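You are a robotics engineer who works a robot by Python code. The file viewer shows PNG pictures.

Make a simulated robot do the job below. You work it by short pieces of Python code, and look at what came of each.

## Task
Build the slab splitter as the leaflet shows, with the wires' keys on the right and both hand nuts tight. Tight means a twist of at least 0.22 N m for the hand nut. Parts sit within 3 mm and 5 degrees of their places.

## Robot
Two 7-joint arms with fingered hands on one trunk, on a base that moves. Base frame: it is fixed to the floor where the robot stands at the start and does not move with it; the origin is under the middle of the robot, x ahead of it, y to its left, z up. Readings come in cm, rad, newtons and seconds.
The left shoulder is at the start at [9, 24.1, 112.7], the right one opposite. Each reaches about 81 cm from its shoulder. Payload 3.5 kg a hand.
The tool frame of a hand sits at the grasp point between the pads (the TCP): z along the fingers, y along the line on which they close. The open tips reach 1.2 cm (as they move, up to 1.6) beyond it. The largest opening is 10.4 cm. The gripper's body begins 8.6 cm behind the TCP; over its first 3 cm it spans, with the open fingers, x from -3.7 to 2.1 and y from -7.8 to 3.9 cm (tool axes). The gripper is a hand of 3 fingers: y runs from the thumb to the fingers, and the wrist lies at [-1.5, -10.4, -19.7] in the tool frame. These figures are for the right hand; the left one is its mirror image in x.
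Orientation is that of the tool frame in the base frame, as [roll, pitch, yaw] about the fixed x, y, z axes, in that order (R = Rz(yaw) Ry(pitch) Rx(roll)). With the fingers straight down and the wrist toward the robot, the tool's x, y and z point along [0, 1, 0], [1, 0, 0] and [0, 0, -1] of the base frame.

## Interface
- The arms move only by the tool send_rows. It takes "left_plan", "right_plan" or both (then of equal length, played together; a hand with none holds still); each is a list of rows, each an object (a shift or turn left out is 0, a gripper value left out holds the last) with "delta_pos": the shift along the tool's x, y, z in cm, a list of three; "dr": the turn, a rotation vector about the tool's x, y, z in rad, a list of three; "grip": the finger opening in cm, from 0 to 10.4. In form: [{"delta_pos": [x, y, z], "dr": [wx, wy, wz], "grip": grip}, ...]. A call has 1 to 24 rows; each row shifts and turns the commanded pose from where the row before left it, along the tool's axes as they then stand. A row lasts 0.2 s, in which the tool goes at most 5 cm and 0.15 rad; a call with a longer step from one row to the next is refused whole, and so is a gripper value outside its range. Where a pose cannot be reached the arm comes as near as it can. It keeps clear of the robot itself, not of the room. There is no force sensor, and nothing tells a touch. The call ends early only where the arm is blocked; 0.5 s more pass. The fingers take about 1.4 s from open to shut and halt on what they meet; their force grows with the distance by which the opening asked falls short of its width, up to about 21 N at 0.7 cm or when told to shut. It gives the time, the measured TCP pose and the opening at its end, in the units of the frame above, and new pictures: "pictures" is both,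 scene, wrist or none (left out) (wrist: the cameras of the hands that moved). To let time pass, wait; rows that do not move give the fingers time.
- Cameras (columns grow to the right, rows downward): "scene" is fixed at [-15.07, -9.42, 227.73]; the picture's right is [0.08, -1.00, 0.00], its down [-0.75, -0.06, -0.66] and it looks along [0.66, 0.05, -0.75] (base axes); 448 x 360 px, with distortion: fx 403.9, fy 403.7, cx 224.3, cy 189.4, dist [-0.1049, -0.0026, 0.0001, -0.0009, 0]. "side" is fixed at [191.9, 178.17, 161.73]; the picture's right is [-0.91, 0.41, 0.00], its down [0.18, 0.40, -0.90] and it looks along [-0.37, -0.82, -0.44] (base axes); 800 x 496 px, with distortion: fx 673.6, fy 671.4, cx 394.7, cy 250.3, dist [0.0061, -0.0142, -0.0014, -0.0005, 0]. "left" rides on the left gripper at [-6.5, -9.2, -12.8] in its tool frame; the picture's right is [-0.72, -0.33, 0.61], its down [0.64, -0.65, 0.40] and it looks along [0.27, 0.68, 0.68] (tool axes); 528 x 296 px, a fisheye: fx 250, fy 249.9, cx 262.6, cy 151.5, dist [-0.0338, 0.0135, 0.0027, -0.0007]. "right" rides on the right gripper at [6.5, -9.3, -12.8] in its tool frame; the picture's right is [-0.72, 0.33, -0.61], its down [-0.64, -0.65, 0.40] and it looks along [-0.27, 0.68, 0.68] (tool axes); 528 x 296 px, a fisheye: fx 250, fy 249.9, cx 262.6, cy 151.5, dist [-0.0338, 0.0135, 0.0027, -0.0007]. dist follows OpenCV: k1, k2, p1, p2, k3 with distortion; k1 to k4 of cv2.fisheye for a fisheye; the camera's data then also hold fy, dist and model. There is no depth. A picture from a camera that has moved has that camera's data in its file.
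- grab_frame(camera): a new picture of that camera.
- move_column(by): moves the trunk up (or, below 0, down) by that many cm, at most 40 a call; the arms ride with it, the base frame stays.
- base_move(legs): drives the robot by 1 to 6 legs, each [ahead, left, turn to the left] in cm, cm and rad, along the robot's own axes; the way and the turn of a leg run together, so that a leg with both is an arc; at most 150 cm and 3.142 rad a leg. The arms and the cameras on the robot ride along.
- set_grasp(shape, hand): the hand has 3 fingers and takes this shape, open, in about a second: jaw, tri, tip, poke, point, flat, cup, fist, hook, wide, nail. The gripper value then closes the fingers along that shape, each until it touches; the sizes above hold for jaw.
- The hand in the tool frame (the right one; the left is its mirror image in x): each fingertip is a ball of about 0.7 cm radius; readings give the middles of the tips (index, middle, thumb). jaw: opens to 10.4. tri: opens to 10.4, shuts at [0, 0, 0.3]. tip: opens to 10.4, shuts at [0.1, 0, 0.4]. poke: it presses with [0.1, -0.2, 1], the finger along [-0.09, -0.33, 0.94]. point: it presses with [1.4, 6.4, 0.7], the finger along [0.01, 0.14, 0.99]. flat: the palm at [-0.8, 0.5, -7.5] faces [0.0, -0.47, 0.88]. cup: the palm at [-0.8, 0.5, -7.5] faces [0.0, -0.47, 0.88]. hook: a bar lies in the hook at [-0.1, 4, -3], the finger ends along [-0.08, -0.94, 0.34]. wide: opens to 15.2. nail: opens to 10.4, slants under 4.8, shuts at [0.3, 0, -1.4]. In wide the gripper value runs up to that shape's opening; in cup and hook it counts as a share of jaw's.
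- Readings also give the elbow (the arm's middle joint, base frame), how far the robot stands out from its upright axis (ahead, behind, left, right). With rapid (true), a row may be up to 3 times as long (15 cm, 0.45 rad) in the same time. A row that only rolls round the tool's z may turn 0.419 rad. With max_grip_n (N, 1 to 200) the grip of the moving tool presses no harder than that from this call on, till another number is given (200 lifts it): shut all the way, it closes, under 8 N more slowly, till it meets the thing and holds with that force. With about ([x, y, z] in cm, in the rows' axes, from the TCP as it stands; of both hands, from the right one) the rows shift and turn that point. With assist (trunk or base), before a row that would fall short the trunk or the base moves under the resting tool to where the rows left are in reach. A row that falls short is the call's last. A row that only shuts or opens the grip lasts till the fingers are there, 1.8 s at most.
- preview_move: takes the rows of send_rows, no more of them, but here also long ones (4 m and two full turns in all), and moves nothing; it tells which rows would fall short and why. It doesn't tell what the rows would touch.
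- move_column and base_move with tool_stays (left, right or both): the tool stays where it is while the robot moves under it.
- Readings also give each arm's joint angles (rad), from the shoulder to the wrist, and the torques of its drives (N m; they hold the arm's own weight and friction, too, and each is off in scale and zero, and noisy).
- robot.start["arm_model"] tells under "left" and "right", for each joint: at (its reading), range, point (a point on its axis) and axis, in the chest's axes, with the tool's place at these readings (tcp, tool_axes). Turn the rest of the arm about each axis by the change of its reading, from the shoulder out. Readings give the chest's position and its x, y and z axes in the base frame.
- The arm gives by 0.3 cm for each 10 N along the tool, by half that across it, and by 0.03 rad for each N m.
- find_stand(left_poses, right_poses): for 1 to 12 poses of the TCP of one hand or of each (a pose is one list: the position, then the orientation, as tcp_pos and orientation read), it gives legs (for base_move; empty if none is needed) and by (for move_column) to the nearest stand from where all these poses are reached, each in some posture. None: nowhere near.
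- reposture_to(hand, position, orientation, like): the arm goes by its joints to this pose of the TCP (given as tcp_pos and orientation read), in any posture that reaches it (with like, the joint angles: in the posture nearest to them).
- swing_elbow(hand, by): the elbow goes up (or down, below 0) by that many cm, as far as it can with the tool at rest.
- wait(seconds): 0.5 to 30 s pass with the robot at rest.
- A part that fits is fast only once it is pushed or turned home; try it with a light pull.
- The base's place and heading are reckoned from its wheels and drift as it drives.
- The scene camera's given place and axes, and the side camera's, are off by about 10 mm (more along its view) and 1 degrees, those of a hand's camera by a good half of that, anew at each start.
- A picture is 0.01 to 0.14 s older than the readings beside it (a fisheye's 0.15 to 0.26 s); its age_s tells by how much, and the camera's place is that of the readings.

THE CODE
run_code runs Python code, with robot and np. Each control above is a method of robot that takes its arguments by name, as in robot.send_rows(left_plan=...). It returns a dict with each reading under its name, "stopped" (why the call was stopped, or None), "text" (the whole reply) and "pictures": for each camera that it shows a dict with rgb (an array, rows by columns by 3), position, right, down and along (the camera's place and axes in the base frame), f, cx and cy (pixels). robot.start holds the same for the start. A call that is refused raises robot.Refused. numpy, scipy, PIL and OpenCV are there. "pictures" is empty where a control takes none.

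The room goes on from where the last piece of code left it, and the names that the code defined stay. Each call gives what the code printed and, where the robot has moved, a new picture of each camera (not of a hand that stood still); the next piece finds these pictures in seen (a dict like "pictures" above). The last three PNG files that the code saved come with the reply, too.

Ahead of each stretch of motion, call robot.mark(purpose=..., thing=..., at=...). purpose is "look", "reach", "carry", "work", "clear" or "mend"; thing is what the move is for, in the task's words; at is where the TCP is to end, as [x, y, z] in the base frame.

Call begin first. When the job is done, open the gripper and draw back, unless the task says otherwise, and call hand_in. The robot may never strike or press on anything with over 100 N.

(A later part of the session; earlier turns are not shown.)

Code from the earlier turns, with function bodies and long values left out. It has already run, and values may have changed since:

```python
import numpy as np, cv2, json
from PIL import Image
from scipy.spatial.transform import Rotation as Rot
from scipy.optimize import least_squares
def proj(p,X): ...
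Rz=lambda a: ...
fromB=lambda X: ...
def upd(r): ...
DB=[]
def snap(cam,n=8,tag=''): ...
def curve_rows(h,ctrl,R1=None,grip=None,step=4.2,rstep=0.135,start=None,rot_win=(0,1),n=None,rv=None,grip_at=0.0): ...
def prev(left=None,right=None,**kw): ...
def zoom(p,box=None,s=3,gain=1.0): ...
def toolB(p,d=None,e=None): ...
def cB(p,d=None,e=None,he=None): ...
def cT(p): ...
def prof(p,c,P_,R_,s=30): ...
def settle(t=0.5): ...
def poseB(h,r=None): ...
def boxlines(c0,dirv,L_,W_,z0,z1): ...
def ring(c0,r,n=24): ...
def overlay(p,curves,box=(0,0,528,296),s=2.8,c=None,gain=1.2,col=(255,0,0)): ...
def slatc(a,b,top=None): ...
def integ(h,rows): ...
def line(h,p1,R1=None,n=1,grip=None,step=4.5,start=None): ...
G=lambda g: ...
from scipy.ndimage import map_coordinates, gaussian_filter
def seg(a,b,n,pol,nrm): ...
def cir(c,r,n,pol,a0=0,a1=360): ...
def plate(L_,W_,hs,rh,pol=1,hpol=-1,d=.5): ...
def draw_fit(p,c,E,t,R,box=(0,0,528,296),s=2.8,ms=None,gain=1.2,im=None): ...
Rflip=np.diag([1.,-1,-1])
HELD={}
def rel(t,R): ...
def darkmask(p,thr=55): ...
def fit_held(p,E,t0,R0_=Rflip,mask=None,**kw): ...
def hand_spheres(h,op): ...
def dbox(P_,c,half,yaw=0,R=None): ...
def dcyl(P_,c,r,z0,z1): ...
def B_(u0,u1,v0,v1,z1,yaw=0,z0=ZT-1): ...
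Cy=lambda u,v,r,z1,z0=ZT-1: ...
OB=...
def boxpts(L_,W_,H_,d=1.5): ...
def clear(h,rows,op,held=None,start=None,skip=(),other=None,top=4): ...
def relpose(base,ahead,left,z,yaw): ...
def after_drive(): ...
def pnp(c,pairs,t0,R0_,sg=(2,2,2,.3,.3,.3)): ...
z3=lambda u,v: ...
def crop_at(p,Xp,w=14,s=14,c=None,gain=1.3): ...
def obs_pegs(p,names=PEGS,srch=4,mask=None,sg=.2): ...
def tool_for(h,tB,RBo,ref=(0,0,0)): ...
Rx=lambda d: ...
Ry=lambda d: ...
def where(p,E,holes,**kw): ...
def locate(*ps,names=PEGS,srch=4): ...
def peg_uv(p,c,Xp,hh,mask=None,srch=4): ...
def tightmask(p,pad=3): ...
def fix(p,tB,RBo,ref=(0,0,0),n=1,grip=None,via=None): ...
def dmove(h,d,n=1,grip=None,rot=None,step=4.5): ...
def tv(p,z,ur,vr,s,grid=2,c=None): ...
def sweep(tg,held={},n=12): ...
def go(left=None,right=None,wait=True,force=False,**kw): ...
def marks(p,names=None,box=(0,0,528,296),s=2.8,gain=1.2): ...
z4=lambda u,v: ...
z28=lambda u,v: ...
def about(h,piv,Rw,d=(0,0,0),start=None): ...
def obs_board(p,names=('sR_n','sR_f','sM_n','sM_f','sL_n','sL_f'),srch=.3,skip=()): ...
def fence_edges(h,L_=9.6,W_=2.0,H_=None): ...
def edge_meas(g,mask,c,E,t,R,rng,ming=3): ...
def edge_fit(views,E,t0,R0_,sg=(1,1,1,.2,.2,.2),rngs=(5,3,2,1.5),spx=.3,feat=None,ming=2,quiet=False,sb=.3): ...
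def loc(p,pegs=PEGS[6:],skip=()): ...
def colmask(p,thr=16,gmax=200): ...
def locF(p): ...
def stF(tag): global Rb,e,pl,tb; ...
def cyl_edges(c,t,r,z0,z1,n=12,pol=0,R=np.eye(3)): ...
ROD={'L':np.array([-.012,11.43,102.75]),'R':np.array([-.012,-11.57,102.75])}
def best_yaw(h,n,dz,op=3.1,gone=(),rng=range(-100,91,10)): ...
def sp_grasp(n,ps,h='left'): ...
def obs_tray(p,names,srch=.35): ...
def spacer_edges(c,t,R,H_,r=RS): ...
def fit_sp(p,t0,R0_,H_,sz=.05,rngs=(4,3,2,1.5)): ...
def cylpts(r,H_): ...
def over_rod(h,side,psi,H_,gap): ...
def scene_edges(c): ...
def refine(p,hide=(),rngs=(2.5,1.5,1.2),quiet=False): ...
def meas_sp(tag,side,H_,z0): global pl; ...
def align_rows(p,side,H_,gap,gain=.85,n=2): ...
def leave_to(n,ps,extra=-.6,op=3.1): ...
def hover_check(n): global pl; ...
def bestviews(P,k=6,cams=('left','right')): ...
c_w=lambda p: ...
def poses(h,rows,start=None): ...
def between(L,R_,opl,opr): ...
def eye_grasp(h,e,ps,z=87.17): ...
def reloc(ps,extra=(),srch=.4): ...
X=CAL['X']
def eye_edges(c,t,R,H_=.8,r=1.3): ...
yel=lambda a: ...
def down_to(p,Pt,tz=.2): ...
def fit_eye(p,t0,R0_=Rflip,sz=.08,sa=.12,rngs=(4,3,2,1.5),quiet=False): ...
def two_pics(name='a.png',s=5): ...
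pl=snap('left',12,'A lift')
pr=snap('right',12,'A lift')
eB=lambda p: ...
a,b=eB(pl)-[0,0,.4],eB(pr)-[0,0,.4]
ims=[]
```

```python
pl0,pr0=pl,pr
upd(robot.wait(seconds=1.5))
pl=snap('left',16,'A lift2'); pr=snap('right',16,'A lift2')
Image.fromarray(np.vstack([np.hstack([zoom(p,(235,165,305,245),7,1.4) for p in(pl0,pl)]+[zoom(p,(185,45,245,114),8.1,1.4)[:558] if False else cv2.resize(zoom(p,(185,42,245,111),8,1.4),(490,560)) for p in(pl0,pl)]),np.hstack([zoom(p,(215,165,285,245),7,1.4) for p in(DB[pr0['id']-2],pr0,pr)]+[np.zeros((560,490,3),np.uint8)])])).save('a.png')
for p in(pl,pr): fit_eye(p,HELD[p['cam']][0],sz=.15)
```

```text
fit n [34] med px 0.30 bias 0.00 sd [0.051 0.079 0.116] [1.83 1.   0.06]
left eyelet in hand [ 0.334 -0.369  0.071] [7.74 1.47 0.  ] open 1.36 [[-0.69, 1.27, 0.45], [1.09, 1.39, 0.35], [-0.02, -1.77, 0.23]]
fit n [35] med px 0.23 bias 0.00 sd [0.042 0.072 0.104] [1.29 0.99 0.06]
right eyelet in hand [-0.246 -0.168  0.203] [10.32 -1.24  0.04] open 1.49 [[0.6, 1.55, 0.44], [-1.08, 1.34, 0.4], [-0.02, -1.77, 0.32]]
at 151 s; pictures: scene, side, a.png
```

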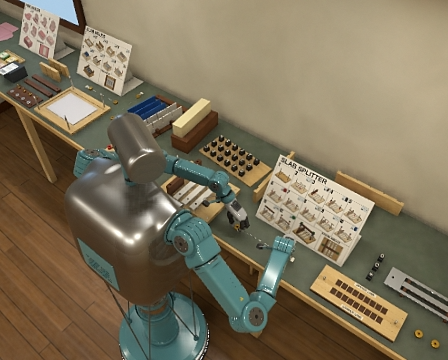

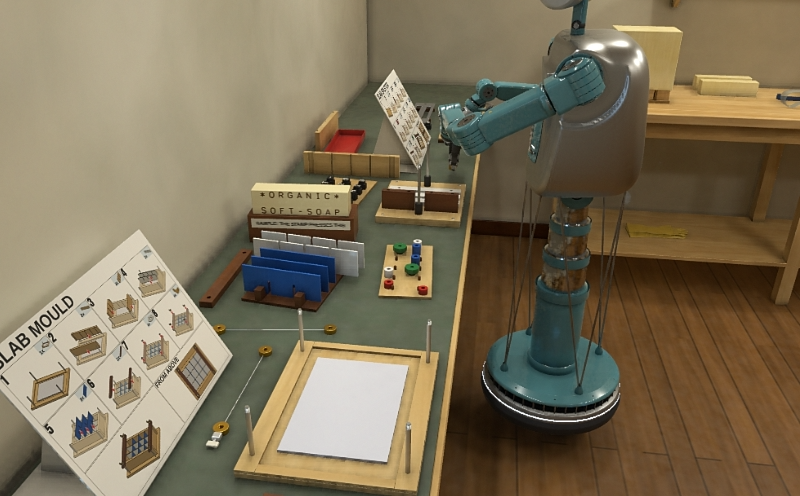

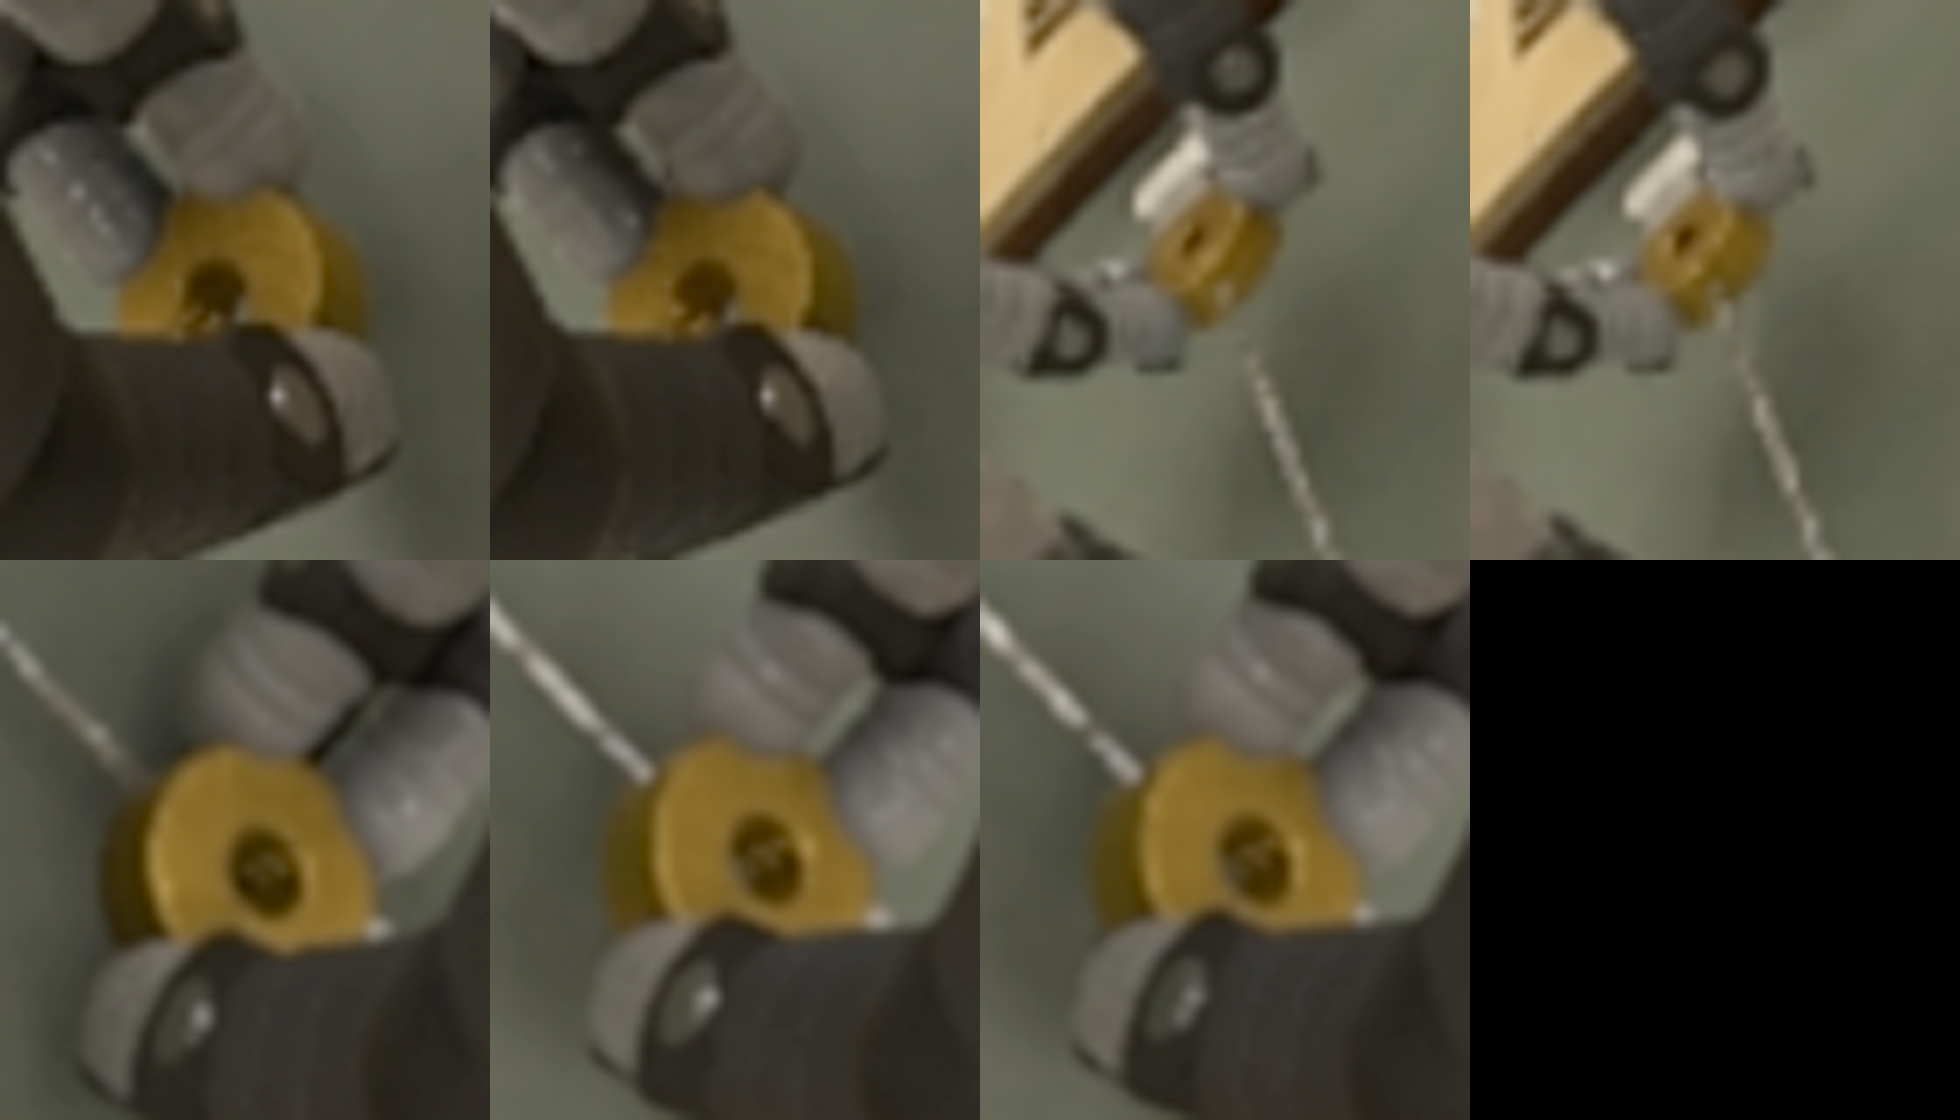

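```python
from scipy.ndimage import map_coordinates
WL=23.0
def fmask(p,r=.86,pad=1):
    m=tightmask(p,pad).copy(); c=cT(p); h=p['cam']
    for q in np.array(p['r'][h+'_fingertips'])[:2]:
        for d in([0,0,-.05],[0,.45,-.45],[0,1,-1],[0,1.7,-1.9],[0,2.3,-3],[0,2.2,-4.5],[0,2,-6]):
            Q=q+d; u=proj(c,Q)[0]; cv2.circle(m,tuple(int(round(a)) for a in u),int(round(250*r/np.linalg.norm(Q-c['position'])*(1 if d[2]>-1.5 else 1.3))),0,-1)
    return m
def ridge(p,c,m,A,B,rng=2.5,n=20):
    g=gaussian_filter(p['rgb'].astype(float).mean(2),.7); Pm=np.linspace(A,B,n); out=[]; s=np.linspace(-rng-2.5,rng+2.5,41)
    for i,Q in enumerate(Pm):
        if (Q-c['position'])@c['along']<.3*np.linalg.norm(Q-c['position']): continue
        u=proj(c,Q)[0]; tg=proj(c,Q+(B-A)*.01)[0]-u; tg/=np.linalg.norm(tg); nr=np.array([-tg[1],tg[0]])
        if not(8<u[0]<520 and 8<u[1]<288) or not all(m[int(round(u[1]+k*nr[1])),int(round(u[0]+k*nr[0]))] for k in(-4,0,4)): continue
        pr_=np.mean([map_coordinates(g,[u[1]+s*nr[1]+k*tg[1],u[0]+s*nr[0]+k*tg[0]],order=1) for k in(-2,-1,0,1,2)],0); d=pr_[8:-8]-np.maximum(pr_[:-16],pr_[16:]); d2=pr_[8:-8]-(pr_[:-16]+pr_[16:])/2; j=np.argmax(d2)
        if d[j]>5 and 0<j<len(d)-1: out.append((i/(n-1),u+nr*(s[8+j]+(s[1]-s[0])*.5*(d2[j-1]-d2[j+1])/(d2[j-1]-2*d2[j]+d2[j+1])),nr))
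    return out
def fit_wire(ps,t0,R0_,rngs=(3,2,1.5,1.5),quiet=False,sroll=.2,own={'left':0,'right':1},far=True):
    """origin: top centre of the plain eyelet; x toward the keyed one"""
    cs=[cB(p) for p in ps]; ms=[fmask(p) for p in ps]; gs=[[gaussian_filter(ch,.5) for ch in yel(p['rgb'].astype(float))] for p in ps]
    x=np.zeros(9); T=lambda x:(t0+x[:3],R0_@Rot.from_rotvec(x[3:6]).as_matrix()); off=lambda x,k:x[6:9]*(.5 if k else -.5)
    for rng in rngs:
        t,R=T(x); A=[]; W=[]
        for k,(p,c,m,g) in enumerate(zip(ps,cs,ms,gs)):
            E=[]
            for j in(0,1):
                o=np.array([WL*j,0,0])
                if j==own.get(p['cam']) or far: E+=[(e[0]+o,)+tuple(e[1:]) for e in eye_edges(c,t+R@o,R)][::1 if j==own.get(p['cam']) else 2]
            E=[e for e in E if (t+R@e[0]-c['position'])@c['along']>.3*np.linalg.norm(t+R@e[0]-c['position'])]
            mm=edge_meas(g,m,c,E,t+off(x,k),R,rng,2); A.append((np.array([E[a[0]][0] for a in mm]),np.array([a[1] for a in mm]),np.array([a[2] for a in mm])))
            a_,b_=np.array([2.5,0,-.4]),np.array([WL-2.5,0,-.4]); w=ridge(p,c,m,t+off(x,k)+R@a_,t+off(x,k)+R@b_,rng); W.append((np.array([a_+(b_-a_)*q[0] for q in w]),np.array([q[1] for q in w]),np.array([q[2] for q in w])))
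        def f(x):
            t,R=T(x); r=[]
            for k,c in enumerate(cs):
                for Pm,u,n in(A[k],W[k]):
                    if len(Pm): r.append(((proj(c,t+off(x,k)+Pm@R.T)-u)*n).sum(1)/.4)
            r=np.concatenate(r); f.r=r*.4; k2=1.5*max(1,rng/1.5)**2; return np.r_[np.sign(r)*np.sqrt(k2*np.log1p(r*r/k2)),x/np.r_[.5,.5,.5,sroll,.03,.03,.07,.07,.07]]
        o=least_squares(f,x,x_scale=np.r_[[.1]*3,[.01]*3,[.1]*3]); x=o.x
    f(x); sd=np.sqrt(np.diag(np.linalg.inv(o.jac.T@o.jac))); t,R=T(x); fit_wire.A=A; fit_wire.W=W; fit_wire.off=[off(x,0),off(x,1)]
    for k,p in enumerate(ps):
        if p['cam'] in own: P_,R_=toolB(p); HELD[p['cam']]=(R_.T@(t+off(x,k)+R@[WL*own[p['cam']],0,0]-P_),R_.T@R)
    if not quiet: print('wire n',[len(a[0]) for a in A],[len(a[0]) for a in W],'med %.2f'%np.median(np.abs(f.r)),'sd',sd[:3],np.degrees(sd[3]).round(1),'off',x[6:9],'\n plain',t,'keyed',t+R@[WL,0,0],'roll,pitch,yaw',Rot.from_matrix(R).as_euler('xyz',degrees=True).round(2),'\n in hands',{h:HELD[h][0] for h in own})
    return t,R
def wire_pics(ps,t,R,name='a.png',box=(170,40,350,280),s=4):
    ims=[]
    for k,p in enumerate(ps):
        c=cB(p); im=zoom(p,box,s,1.3); tt=t+fit_wire.off[k]
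        for Pm,u,n in(fit_wire.A[k],fit_wire.W[k]):
            if len(Pm):
                for a,b in zip(proj(c,tt+Pm@R.T),u): cv2.circle(im,tuple((((a-box[:2]+.5)*s-.5)*16).astype(int).tolist()),22,(255,0,0),-1,cv2.LINE_AA,4); cv2.circle(im,tuple((((b-box[:2]+.5)*s-.5)*16).astype(int).tolist()),14,(0,0,255),-1,cv2.LINE_AA,4)
        ims.append(im)
    Image.fromarray(np.hstack(ims)).save(name)
def wire_guess(pl,pr,roll=0):
    a,b=eB(pl),eB(pr); d=(b-a)/np.linalg.norm(b-a); y=np.cross([0,0,1],d); y/=np.linalg.norm(y); return (a+b)/2-d*WL/2,np.c_[d,y,np.cross(d,y)]@Rx(roll)
t,R=wire_guess(pl,pr,-8); Wt,WR=fit_wire([pl,pr],t,R); wire_pics([pl,pr],Wt,WR)
H_l,H_r=HELD['left'],HELD['right']
g0=[DB[pl0['id']-2],DB[pr0['id']-2]]; t,R=wire_guess(*g0); fit_wire(g0,t,R); HELD['left'],HELD['right']=H_l,H_r
```

```text
wire n [43, 26] [9, 18] med 0.17 sd [0.037 0.025 0.064] 0.7 off [-0.029 -0.101  0.06 ] 
 plain [ -6.862 -27.108  89.79 ] keyed [ -6.09  -50.095  89.722] roll,pitch,yaw [ -1.18   0.17 -88.08] 
 in hands {'left': array([ 0.43 , -0.2  ,  0.314]), 'right': array([-0.269, -0.085,  0.266])}
wire n [47, 31] [11, 20] med 0.19 sd [0.022 0.019 0.037] 0.7 off [-0.214 -0.174  0.041] 
 plain [ -7.002 -27.018  87.033] keyed [ -6.34  -50.009  86.934] roll,pitch,yaw [  0.31   0.25 -88.35] 
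 in hands {'left': array([ 0.319, -0.294,  0.229]), 'right': array([-0.216, -0.299,  0.215])}
at 151 s; pictures: a.png
```

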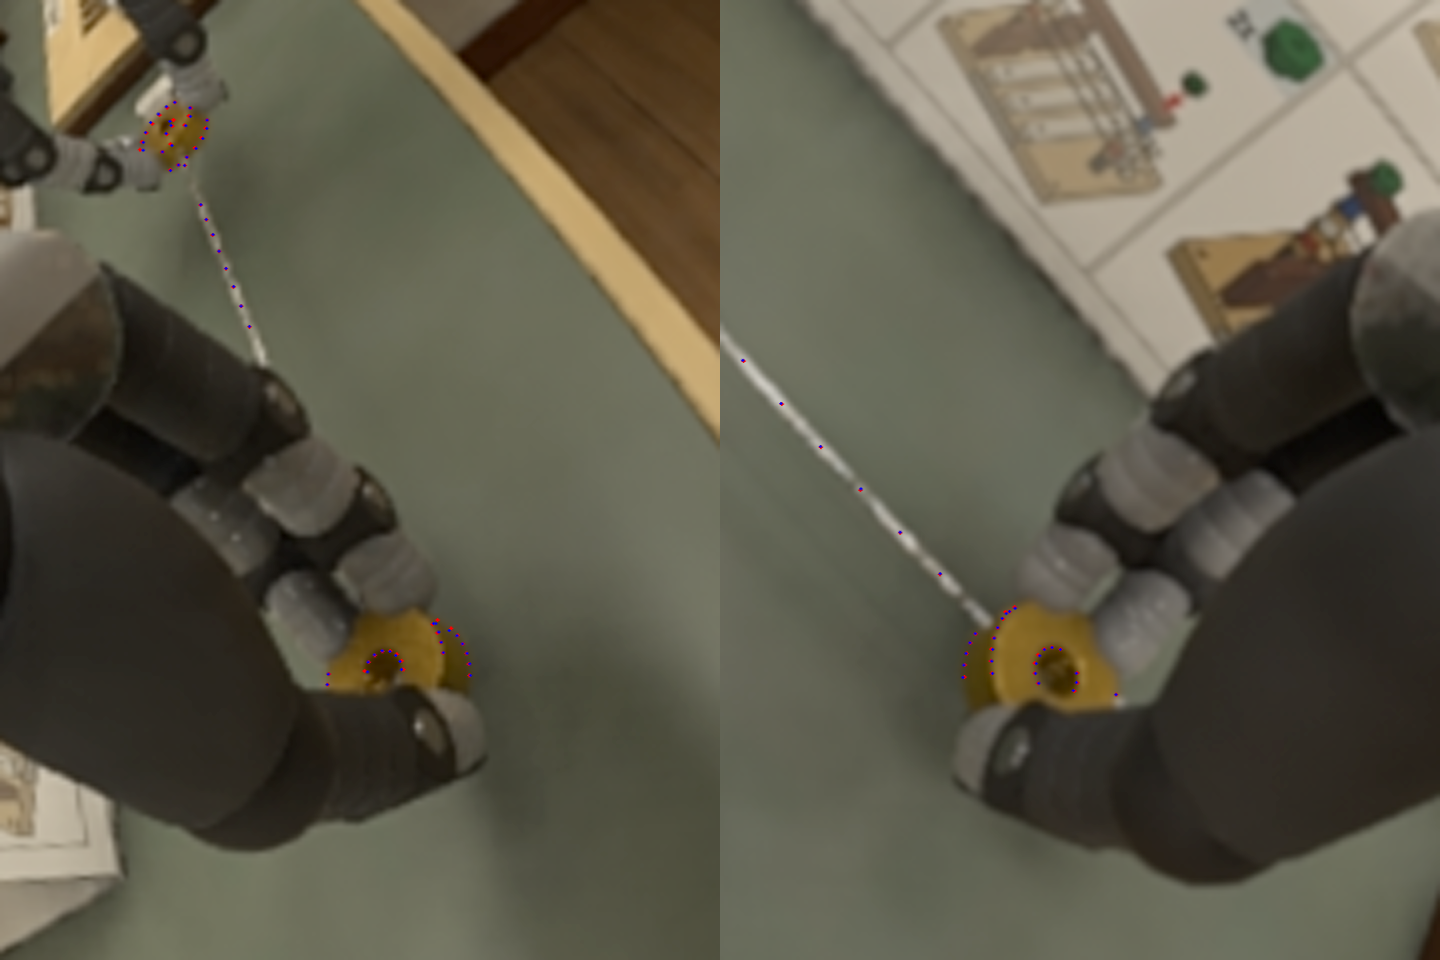

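```python
Wt,WR=fit_wire([pl,pr],*wire_guess(pl,pr,-8))
def ov(p,t,R,box,s,js=(0,1)):
    c=cB(p); im=zoom(p,box,s,1.4)
    for j in js:
        o=t+R@[WL*j,0,0]
        for a in proj(c,o+np.array([e[0] for e in eye_edges(c,o,R)])@R.T): cv2.circle(im,tuple((((a-box[:2]+.5)*s-.5)*16).astype(int).tolist()),20,(255,0,0),-1,cv2.LINE_AA,4)
    return im
rows_=[]
for dr in(0,-8):
    R=WR@Rx(dr); t=Wt+WR@[0,0,-.4]-R@[0,0,-.4]
    rows_.append(np.hstack([ov(pl,t+fit_wire.off[0],R,(198,58,228,88),16,(1,)),ov(pl,t+fit_wire.off[0],R,(245,183,293,231),10,(0,)),ov(pr,t+fit_wire.off[1],R,(226,183,274,231),10,(1,))]))
Image.fromarray(np.vstack(rows_)).save('a.png')
```

```text
wire n [43, 26] [9, 18] med 0.18 sd [0.039 0.027 0.069] 0.7 off [-0.026 -0.094  0.058] 
 plain [ -6.854 -27.113  89.775] keyed [ -6.087 -50.1    89.717] roll,pitch,yaw [ -1.13   0.15 -88.09] 
 in hands {'left': array([ 0.436, -0.192,  0.328]), 'right': array([-0.272, -0.08 ,  0.273])}
at 151 s; pictures: a.png
```

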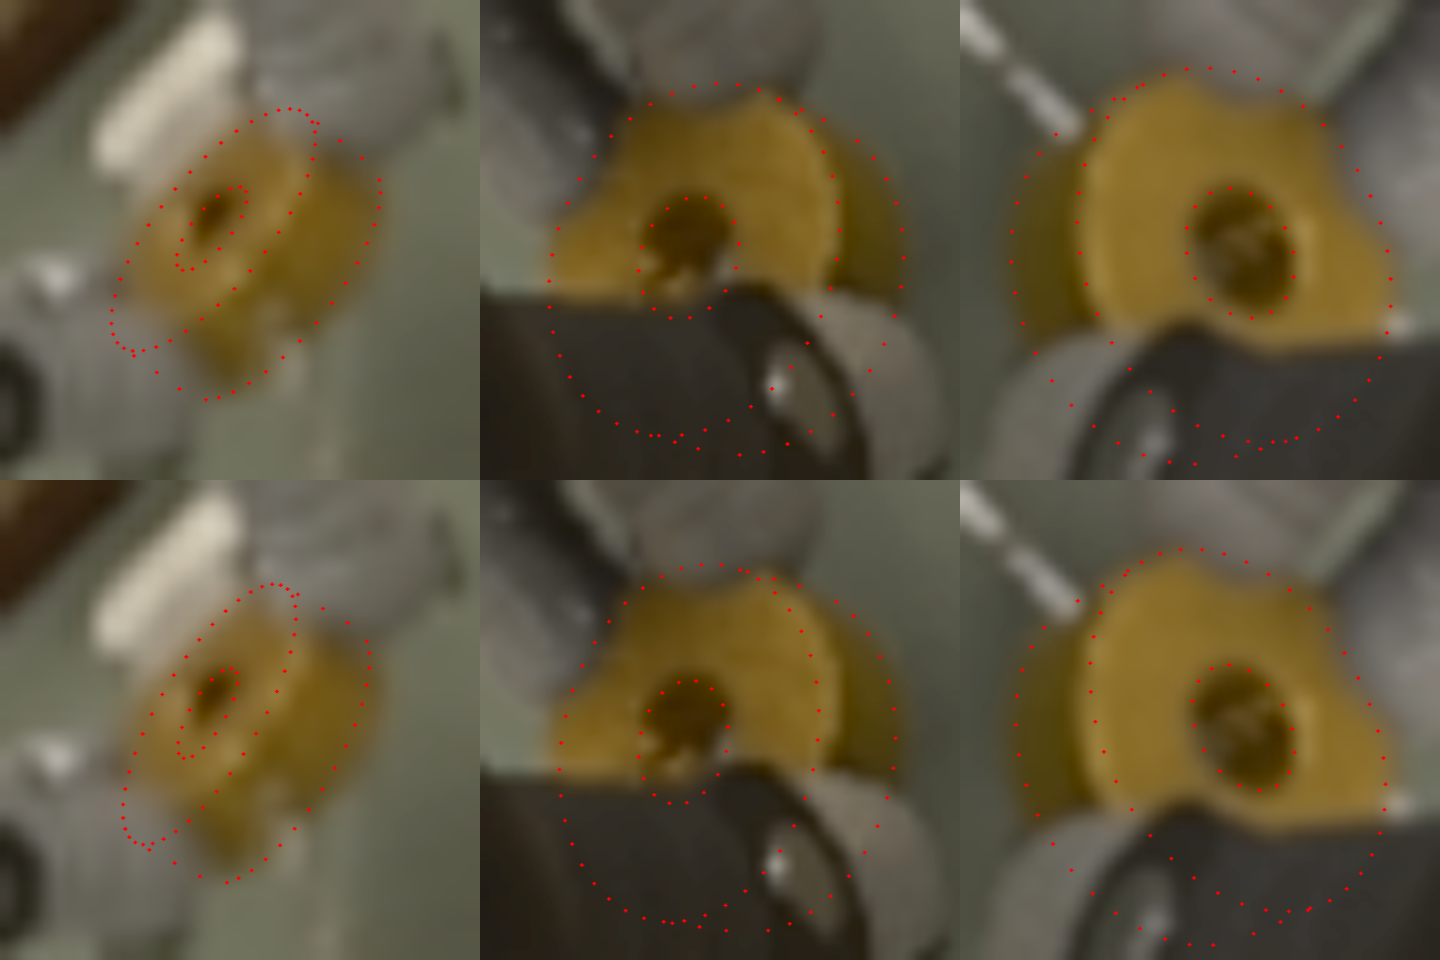

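```python
def both_rows(W0,ctrl,R1,step=3.0,rot_win=(.1,.9),n=None,mid=np.array([WL/2,0,0]),starts=None):
    """move both hands as one body; W0: the part's pose, ctrl: path of its point mid"""
    t,R=W0; m0=t+R@mid; rows=curve_rows('left',ctrl,R1,step=step,rstep=.09,start=(m0,R),rot_win=rot_win,n=n); Ps=poses('left',rows,(m0,R)); out=[]
    for k,h in enumerate(('left','right')):
        p,Q=starts[k] if starts else poseB(h); pr_,Qr=R.T@(p-m0),R.T@Q; rw=[]
        for (m,Rm) in Ps[1:]:
            pn,Qn=m+Rm@pr_,Rm@Qr; rw.append({'delta_pos':[float(a) for a in Q.T@(pn-p)],'dr':[float(a) for a in Rot.from_matrix(Q.T@Qn).as_rotvec()]}); p,Q=pn,Qn
        out.append(rw)
    return out
wpts=np.array([[0,0,-.4,1.0],[WL,0,-.4,1.0],[WL+2,0,-.4,.6],[WL+3.7,0,-.4,.7]]+[[x,0,-.4,.1] for x in np.arange(1.5,WL-1,.7)])
RW=Rz(-np.pi/2); MID=(ROD['L']+ROD['R'])/2
m0=Wt+WR@[WL/2,0,0]; goal=MID+[0,0,.8+.7]
L,R_=both_rows((Wt,WR),[m0+[0,0,17],m0+[1,6,20],goal+[-1,-8,3],goal+[0,0,2],goal],RW)
print(len(L),clear('left',L,1.5,held=(wpts,HELD['left'])),clear('right',R_,1.5))
t=prev(L,R_); print(t[:100])
assert 'every row' in t and clear('left',L,1.5,held=(wpts,HELD['left']))[0][1][0]>.05
print([ (p+Q@HELD['left'][0]).round(1).tolist() for p,Q in poses('left',L)])
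```

```text
17 [('rodL', (0.02, 16, 22)), ('rodR', (0.03, 16, 23)), ('table', (3.13, 0, 23)), ('fenceF', (9.54, 16, 22))] [('rodR', (1.06, 16, 2)), ('table', (3.77, 0, 1)), ('leaffoot', (8.65, 0, 4)), ('leaflet', (9.02, 11, 6))]
every row is in reach
left fingertips at the last pose, as now bent (base frame): [[108.6, 22.2, 104
Traceback (most recent call last):
  File "code100", line 16, in <module>
    assert 'every row' in t and clear('left',L,1.5,held=(wpts,HELD['left']))[0][1][0]>.05
           ^^^^^^^^^^^^^^^^^^^^^^^^^^^^^^^^^^^^^^^^^^^^^^^^^^^^^^^^^^^^^^^^^^^^^^^^^^^^^^
AssertionError
at 151 s; pictures: scene, side
```

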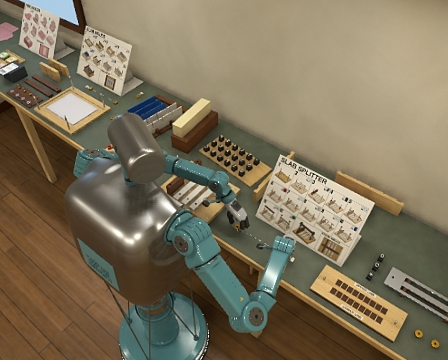

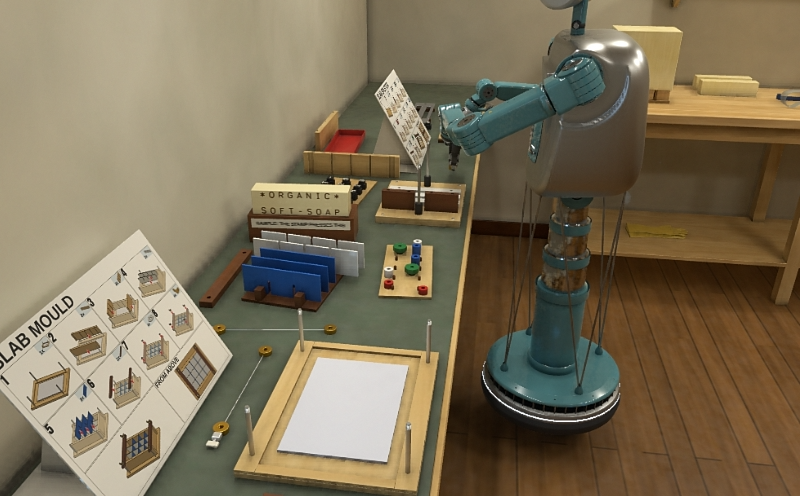

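```python
c_=clear('left',L[:-2],1.5,held=(wpts,HELD['left'])); print(c_); print([ (p+Q@HELD['left'][0]).round(1).tolist() for p,Q in poses('left',L)])
assert c_[0][1][0]>1
go(L,R_)
def hide_of(h,p):
    P_,R_=toolB(p); t,R=HELD[h]; return P_+(t+cylpts(1.3,.8)[:,:3]@R.T)@R_.T
def meas_wire(tag,roll=0):
    global pl,pr,Wt,WR
    pl=snap('left',14,tag); pr=snap('right',14,tag); o=[]
    for p in(pl,pr):
        oth=pr if p is pl else pl; Po,Ro=toolB(oth); Sx=hand_spheres(oth['cam'],1.5)[:14]; Q=Po+Sx[:,:3]@Ro.T
        o.append(refine(p,[hide_of(p['cam'],p),np.vstack([Q+d for d in np.vstack([np.eye(3),-np.eye(3)])])]))
    Wt,WR=fit_wire([pl,pr],*wire_guess(pl,pr,roll))
    es=[Wt+fit_wire.off[k]+WR@[WL*k,0,-.8]-ROD['LR'[k]] for k in(0,1)]; print('bottom - tip  L',es[0],' R',es[1]); meas_wire.o=o; return es
es=meas_wire('A over')
Image.fromarray(np.vstack([draw_fit(p,o[3],o[0],o[1],o[2],s=2.4) for p,o in zip((pl,pr),meas_wire.o)])).save('b.png')
Image.fromarray(np.hstack([ov(pl,Wt+fit_wire.off[0],WR,(235,175,315,255),9,(0,)),ov(pr,Wt+fit_wire.off[1],WR,(205,175,285,255),9,(1,))])).save('a.png')
```

```text
[('rodR', (2.99, 14, 49)), ('table', (3.13, 0, 23)), ('rodL', (4.32, 14, 2)), ('board', (10.04, 0, 11))]
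[[-6.9, -27.1, 89.7], [-6.8, -27.0, 92.7], [-6.8, -26.6, 95.6], [-6.6, -25.9, 98.5], [-6.3, -24.5, 101.1], [-6.0, -22.5, 103.3], [-5.5, -20.0, 104.8], [-5.0, -17.2, 105.8], [-4.5, -14.3, 106.5], [-3.9, -11.4, 106.9], [-3.4, -8.5, 107.1], [-2.9, -5.5, 107.1], [-2.4, -2.6, 107.1], [-1.8, 0.3, 106.9], [-1.3, 3.3, 106.6], [-0.8, 6.2, 106.2], [-0.4, 9.1, 105.6], [-0.0, 11.5, 104.2]]
left [ -0.506  11.231 104.61 ] [-89.57  -0.     0.88] open 1.38 elb [-22.  37. 120.] t 155.2
right [ -0.18  -11.474 104.693] [ 8.24  1.23 -0.19] open 1.48 elb [-14. -40. 113.] t 155.2
 refine 89 n 188 med 0.16 [-0.061  0.023 -0.014  0.     0.001  0.001] sd [0.024 0.026 0.036]
 refine 90 n 276 med 0.18 [ 0.036  0.018 -0.017 -0.002  0.002  0.001] sd [0.019 0.015 0.026]
wire n [43, 26] [4, 10] med 0.25 sd [0.038 0.025 0.059] 1.0 off [-0.004 -0.135  0.09 ] 
 plain [ -0.069  11.439 104.324] keyed [ -0.176 -11.56  104.335] roll,pitch,yaw [  1.34  -0.03 -90.27] 
 in hands {'left': array([ 0.485, -0.25 ,  0.32 ]), 'right': array([-0.253, -0.091,  0.247])}
bottom - tip  L [-0.036  0.076  0.73 ]  R [-0.147 -0.058  0.83 ]
at 155 s; pictures: scene, right, left, side, b.png, a.png
```

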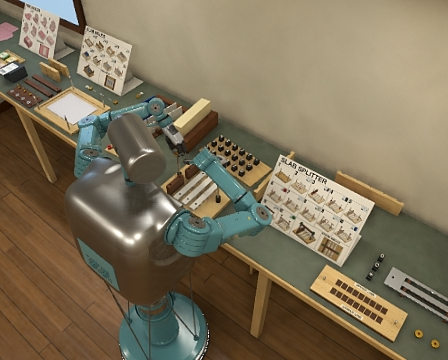

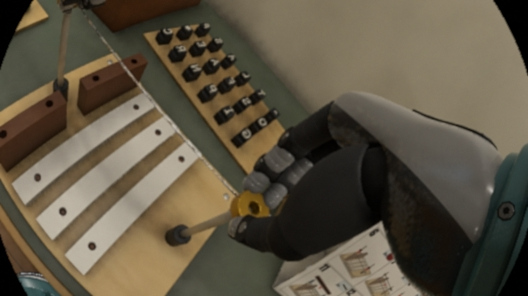

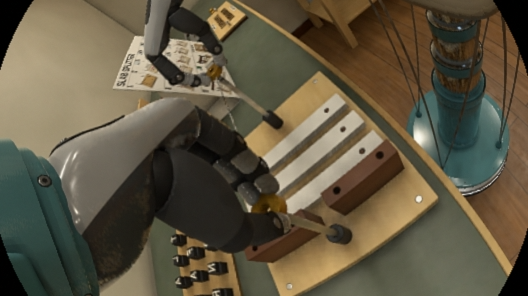

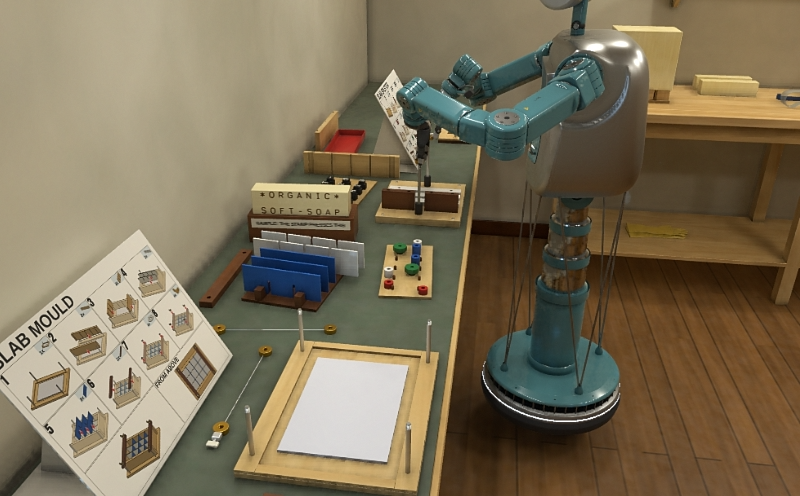

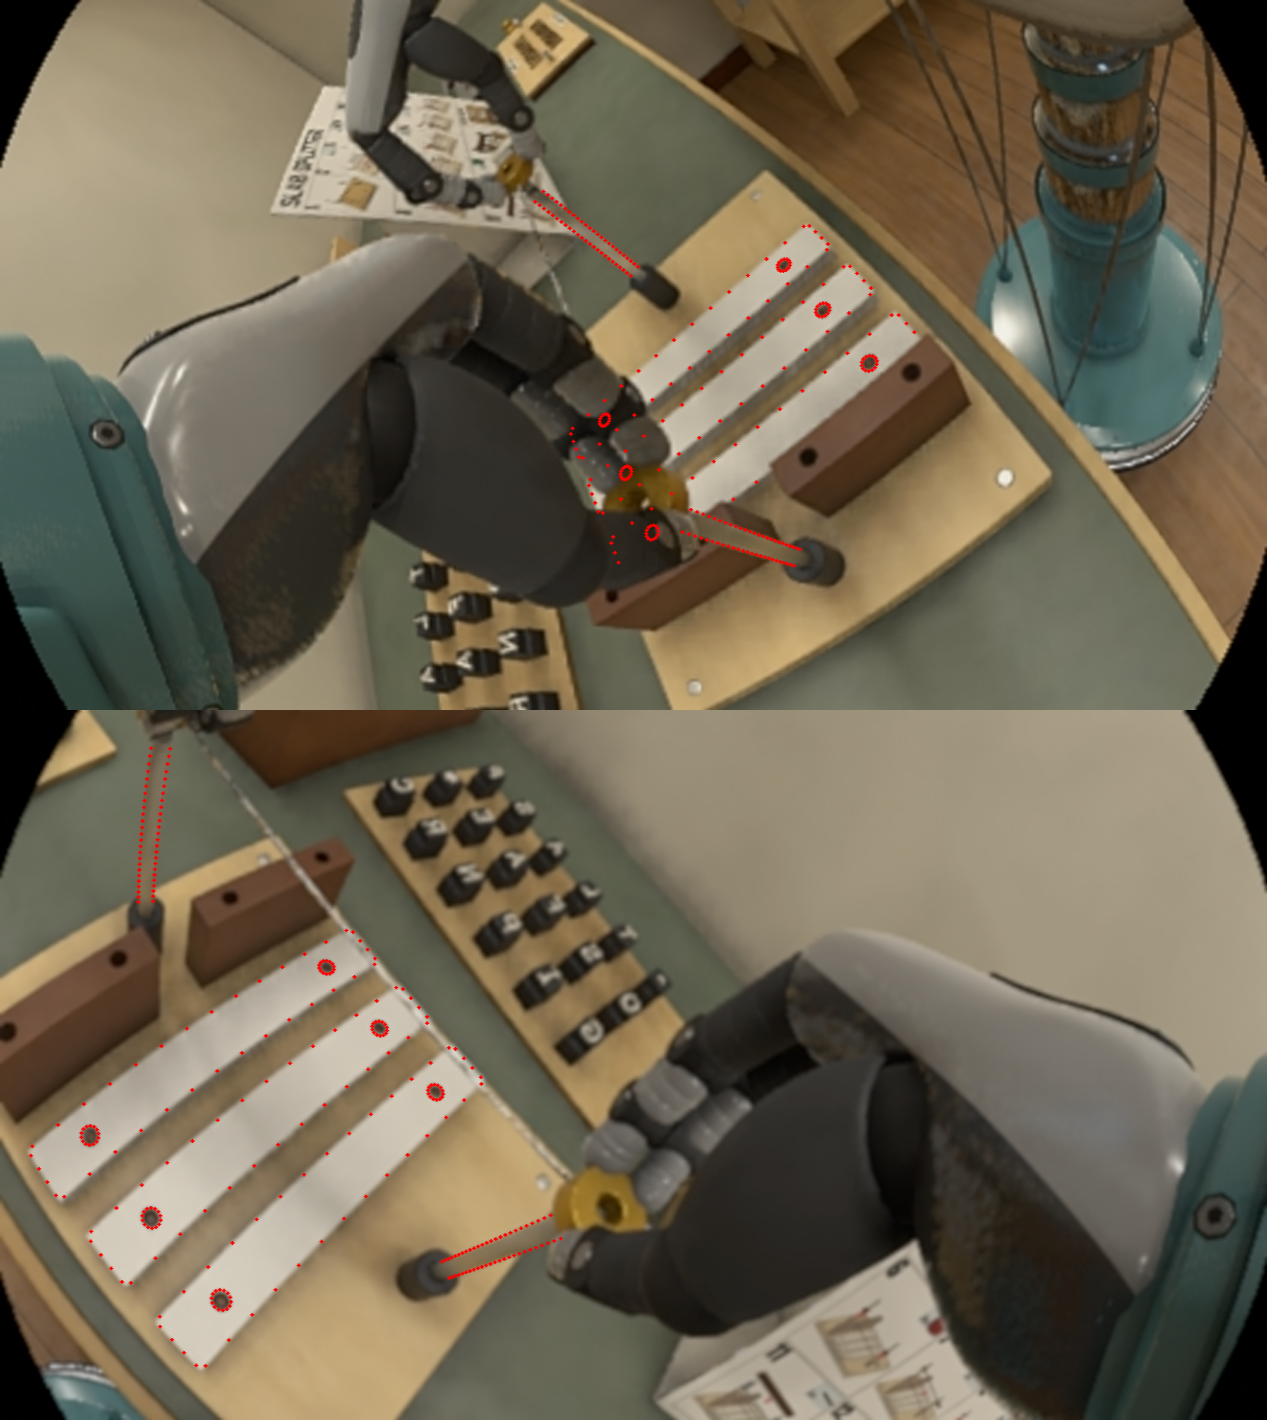

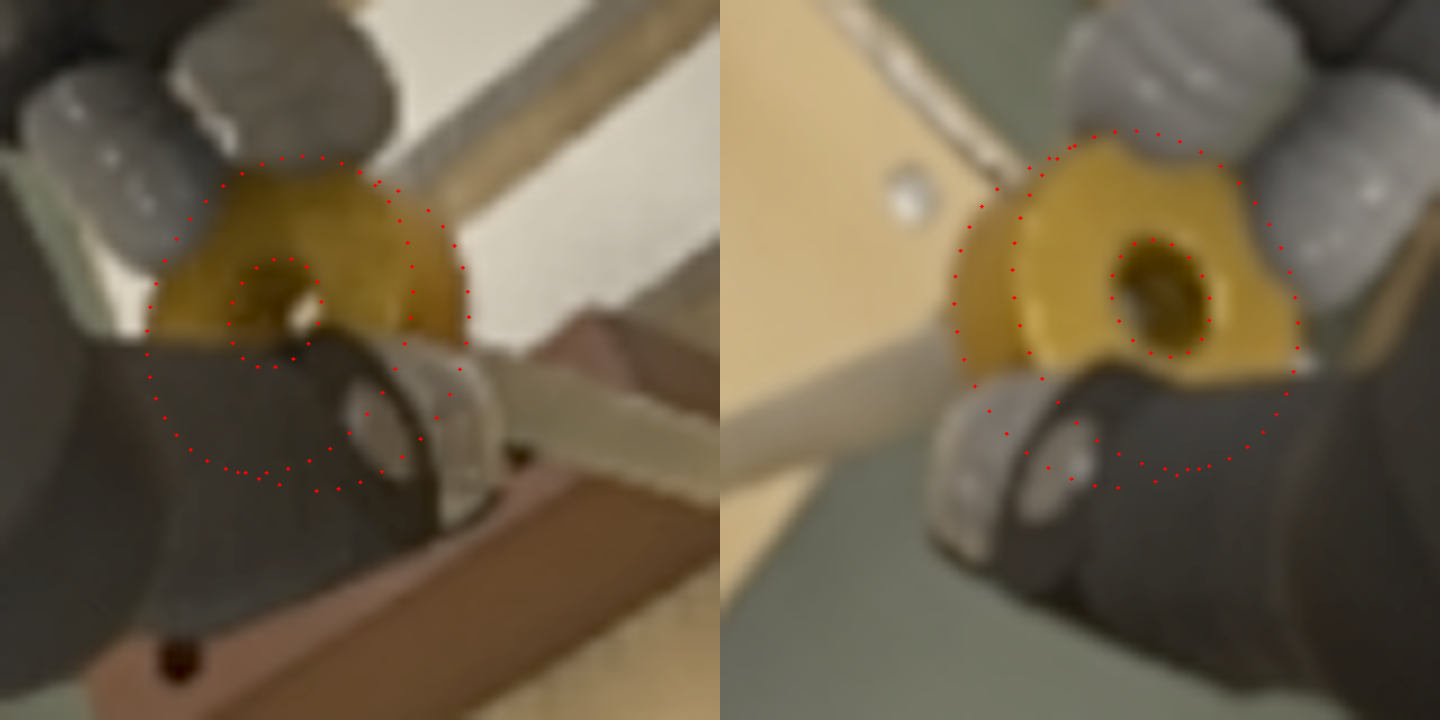

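```python
def wire_align(es,gap,gain=.8,n=2):
    dv=-(es[0][1]+es[1][1])/2*gain; return [dmove(h,[-e[0]*gain,dv,gap-e[2]],n=n) for h,e in zip(('left','right'),es)]
def wire_ok(es,tol=.12): dv=(es[0][1]+es[1][1])/2; return all(np.hypot(e[0],dv)<tol for e in es)
go(*wire_align(es,.25)); es=meas_wire('A near')
if wire_ok(es):
    go(dmove('left',[0,0,-1.3],n=4),dmove('right',[0,0,-1.3],n=4)); es=meas_wire('A in')
Image.fromarray(np.hstack([ov(pl,Wt+fit_wire.off[0],WR,(235,165,315,245),9,(0,)),ov(pr,Wt+fit_wire.off[1],WR,(205,165,285,245),9,(1,))])).save('a.png')
```

```text
left [ -0.404  11.225 104.186] [-89.53   0.01   0.77] open 1.38 elb [-22.  37. 120.] t 156.3
right [  0.018 -11.363 104.051] [ 8.27  1.25 -0.  ] open 1.53 elb [-14. -40. 113.] t 156.3
 refine 91 n 188 med 0.15 [-0.059  0.021 -0.006  0.     0.001  0.001] sd [0.023 0.026 0.036]
 refine 92 n 276 med 0.17 [-0.048  0.011  0.029 -0.002  0.003  0.001] sd [0.019 0.014 0.026]
wire n [41, 28] [3, 9] med 0.29 sd [0.028 0.02  0.043] 1.1 off [ 0.058 -0.095  0.055] 
 plain [  0.118  11.37  103.759] keyed [  0.003 -11.629 103.668] roll,pitch,yaw [  1.34   0.23 -90.29] 
 in hands {'left': array([ 0.54 , -0.174,  0.437]), 'right': array([-0.321, -0.05 ,  0.334])}
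bottom - tip  L [ 0.12  -0.009  0.181]  R [ 0.062 -0.103  0.146]
at 156 s; pictures: scene, right, left, side, a.png
```

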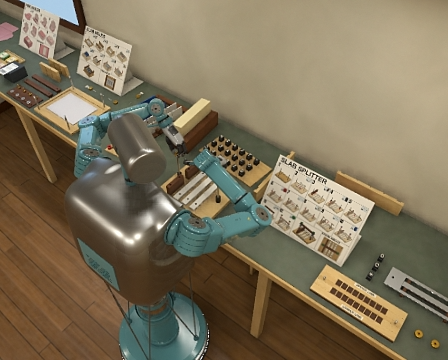

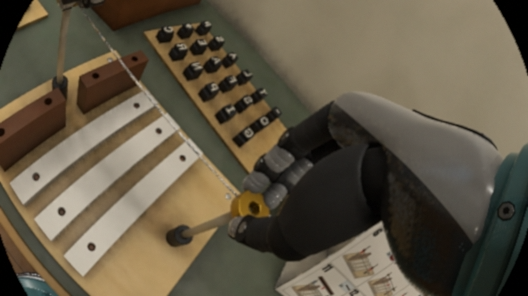

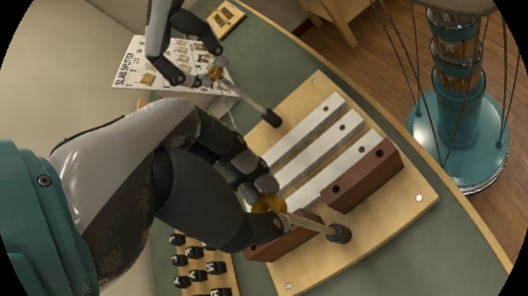

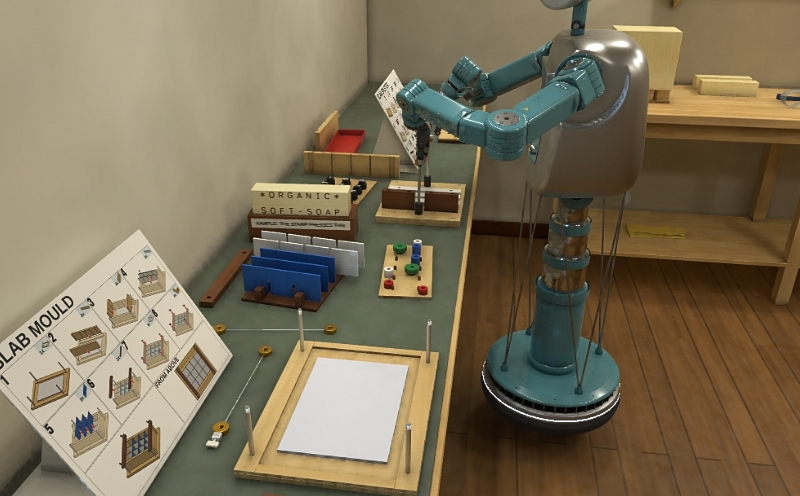

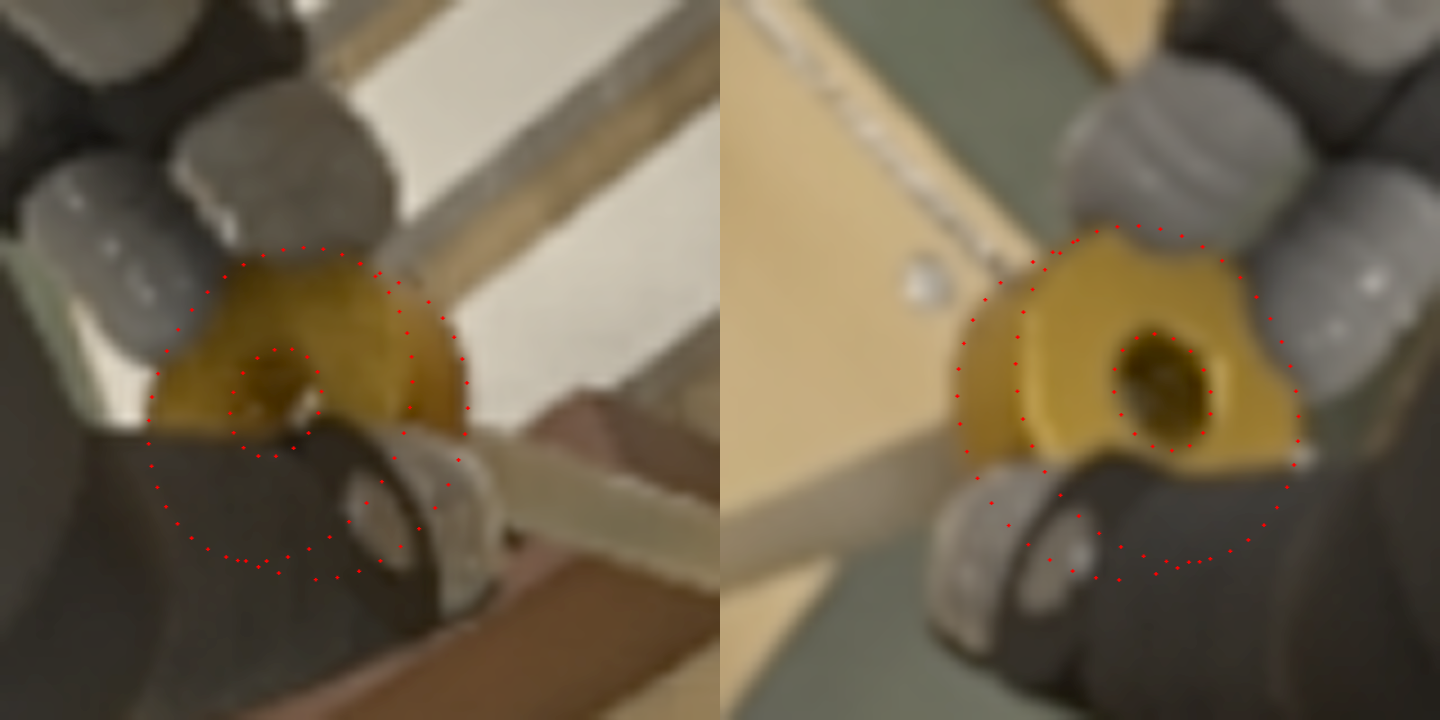

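```python
go(dmove('left',[-.03,0,-1.3],n=4),dmove('right',[0,0,-1.25],n=4)); es=meas_wire('A in')
Image.fromarray(np.hstack([ov(pl,Wt+fit_wire.off[0],WR,(235,165,315,245),9,(0,)),ov(pr,Wt+fit_wire.off[1],WR,(205,165,285,245),9,(1,))])).save('a.png')
```

```text
left [ -0.507  11.236 103.139] [-89.93   0.2    1.16] open 1.41 elb [-22.  37. 119.] t 158.1
right [ -0.078 -11.355 102.839] [8.33 1.22 0.07] open 1.53 elb [-15. -40. 112.] t 158.1
 refine 93 n 178 med 0.15 [ 0.005  0.01  -0.012  0.     0.     0.003] sd [0.023 0.025 0.035]
 refine 94 n 265 med 0.19 [ 0.002 -0.023  0.046 -0.003  0.002  0.001] sd [0.018 0.014 0.025]
wire n [39, 29] [6, 9] med 0.22 sd [0.028 0.02  0.04 ] 0.9 off [ 0.052 -0.023  0.047] 
 plain [  0.136  11.355 102.786] keyed [ -0.027 -11.642 102.506] roll,pitch,yaw [  0.     0.7  -90.41] 
 in hands {'left': array([ 0.59 , -0.119,  0.413]), 'right': array([-0.296, -0.015,  0.321])}
bottom - tip  L [ 0.122 -0.053 -0.787]  R [ 0.011 -0.074 -1.021]
at 158 s; pictures: scene, right, left, side, a.png
```

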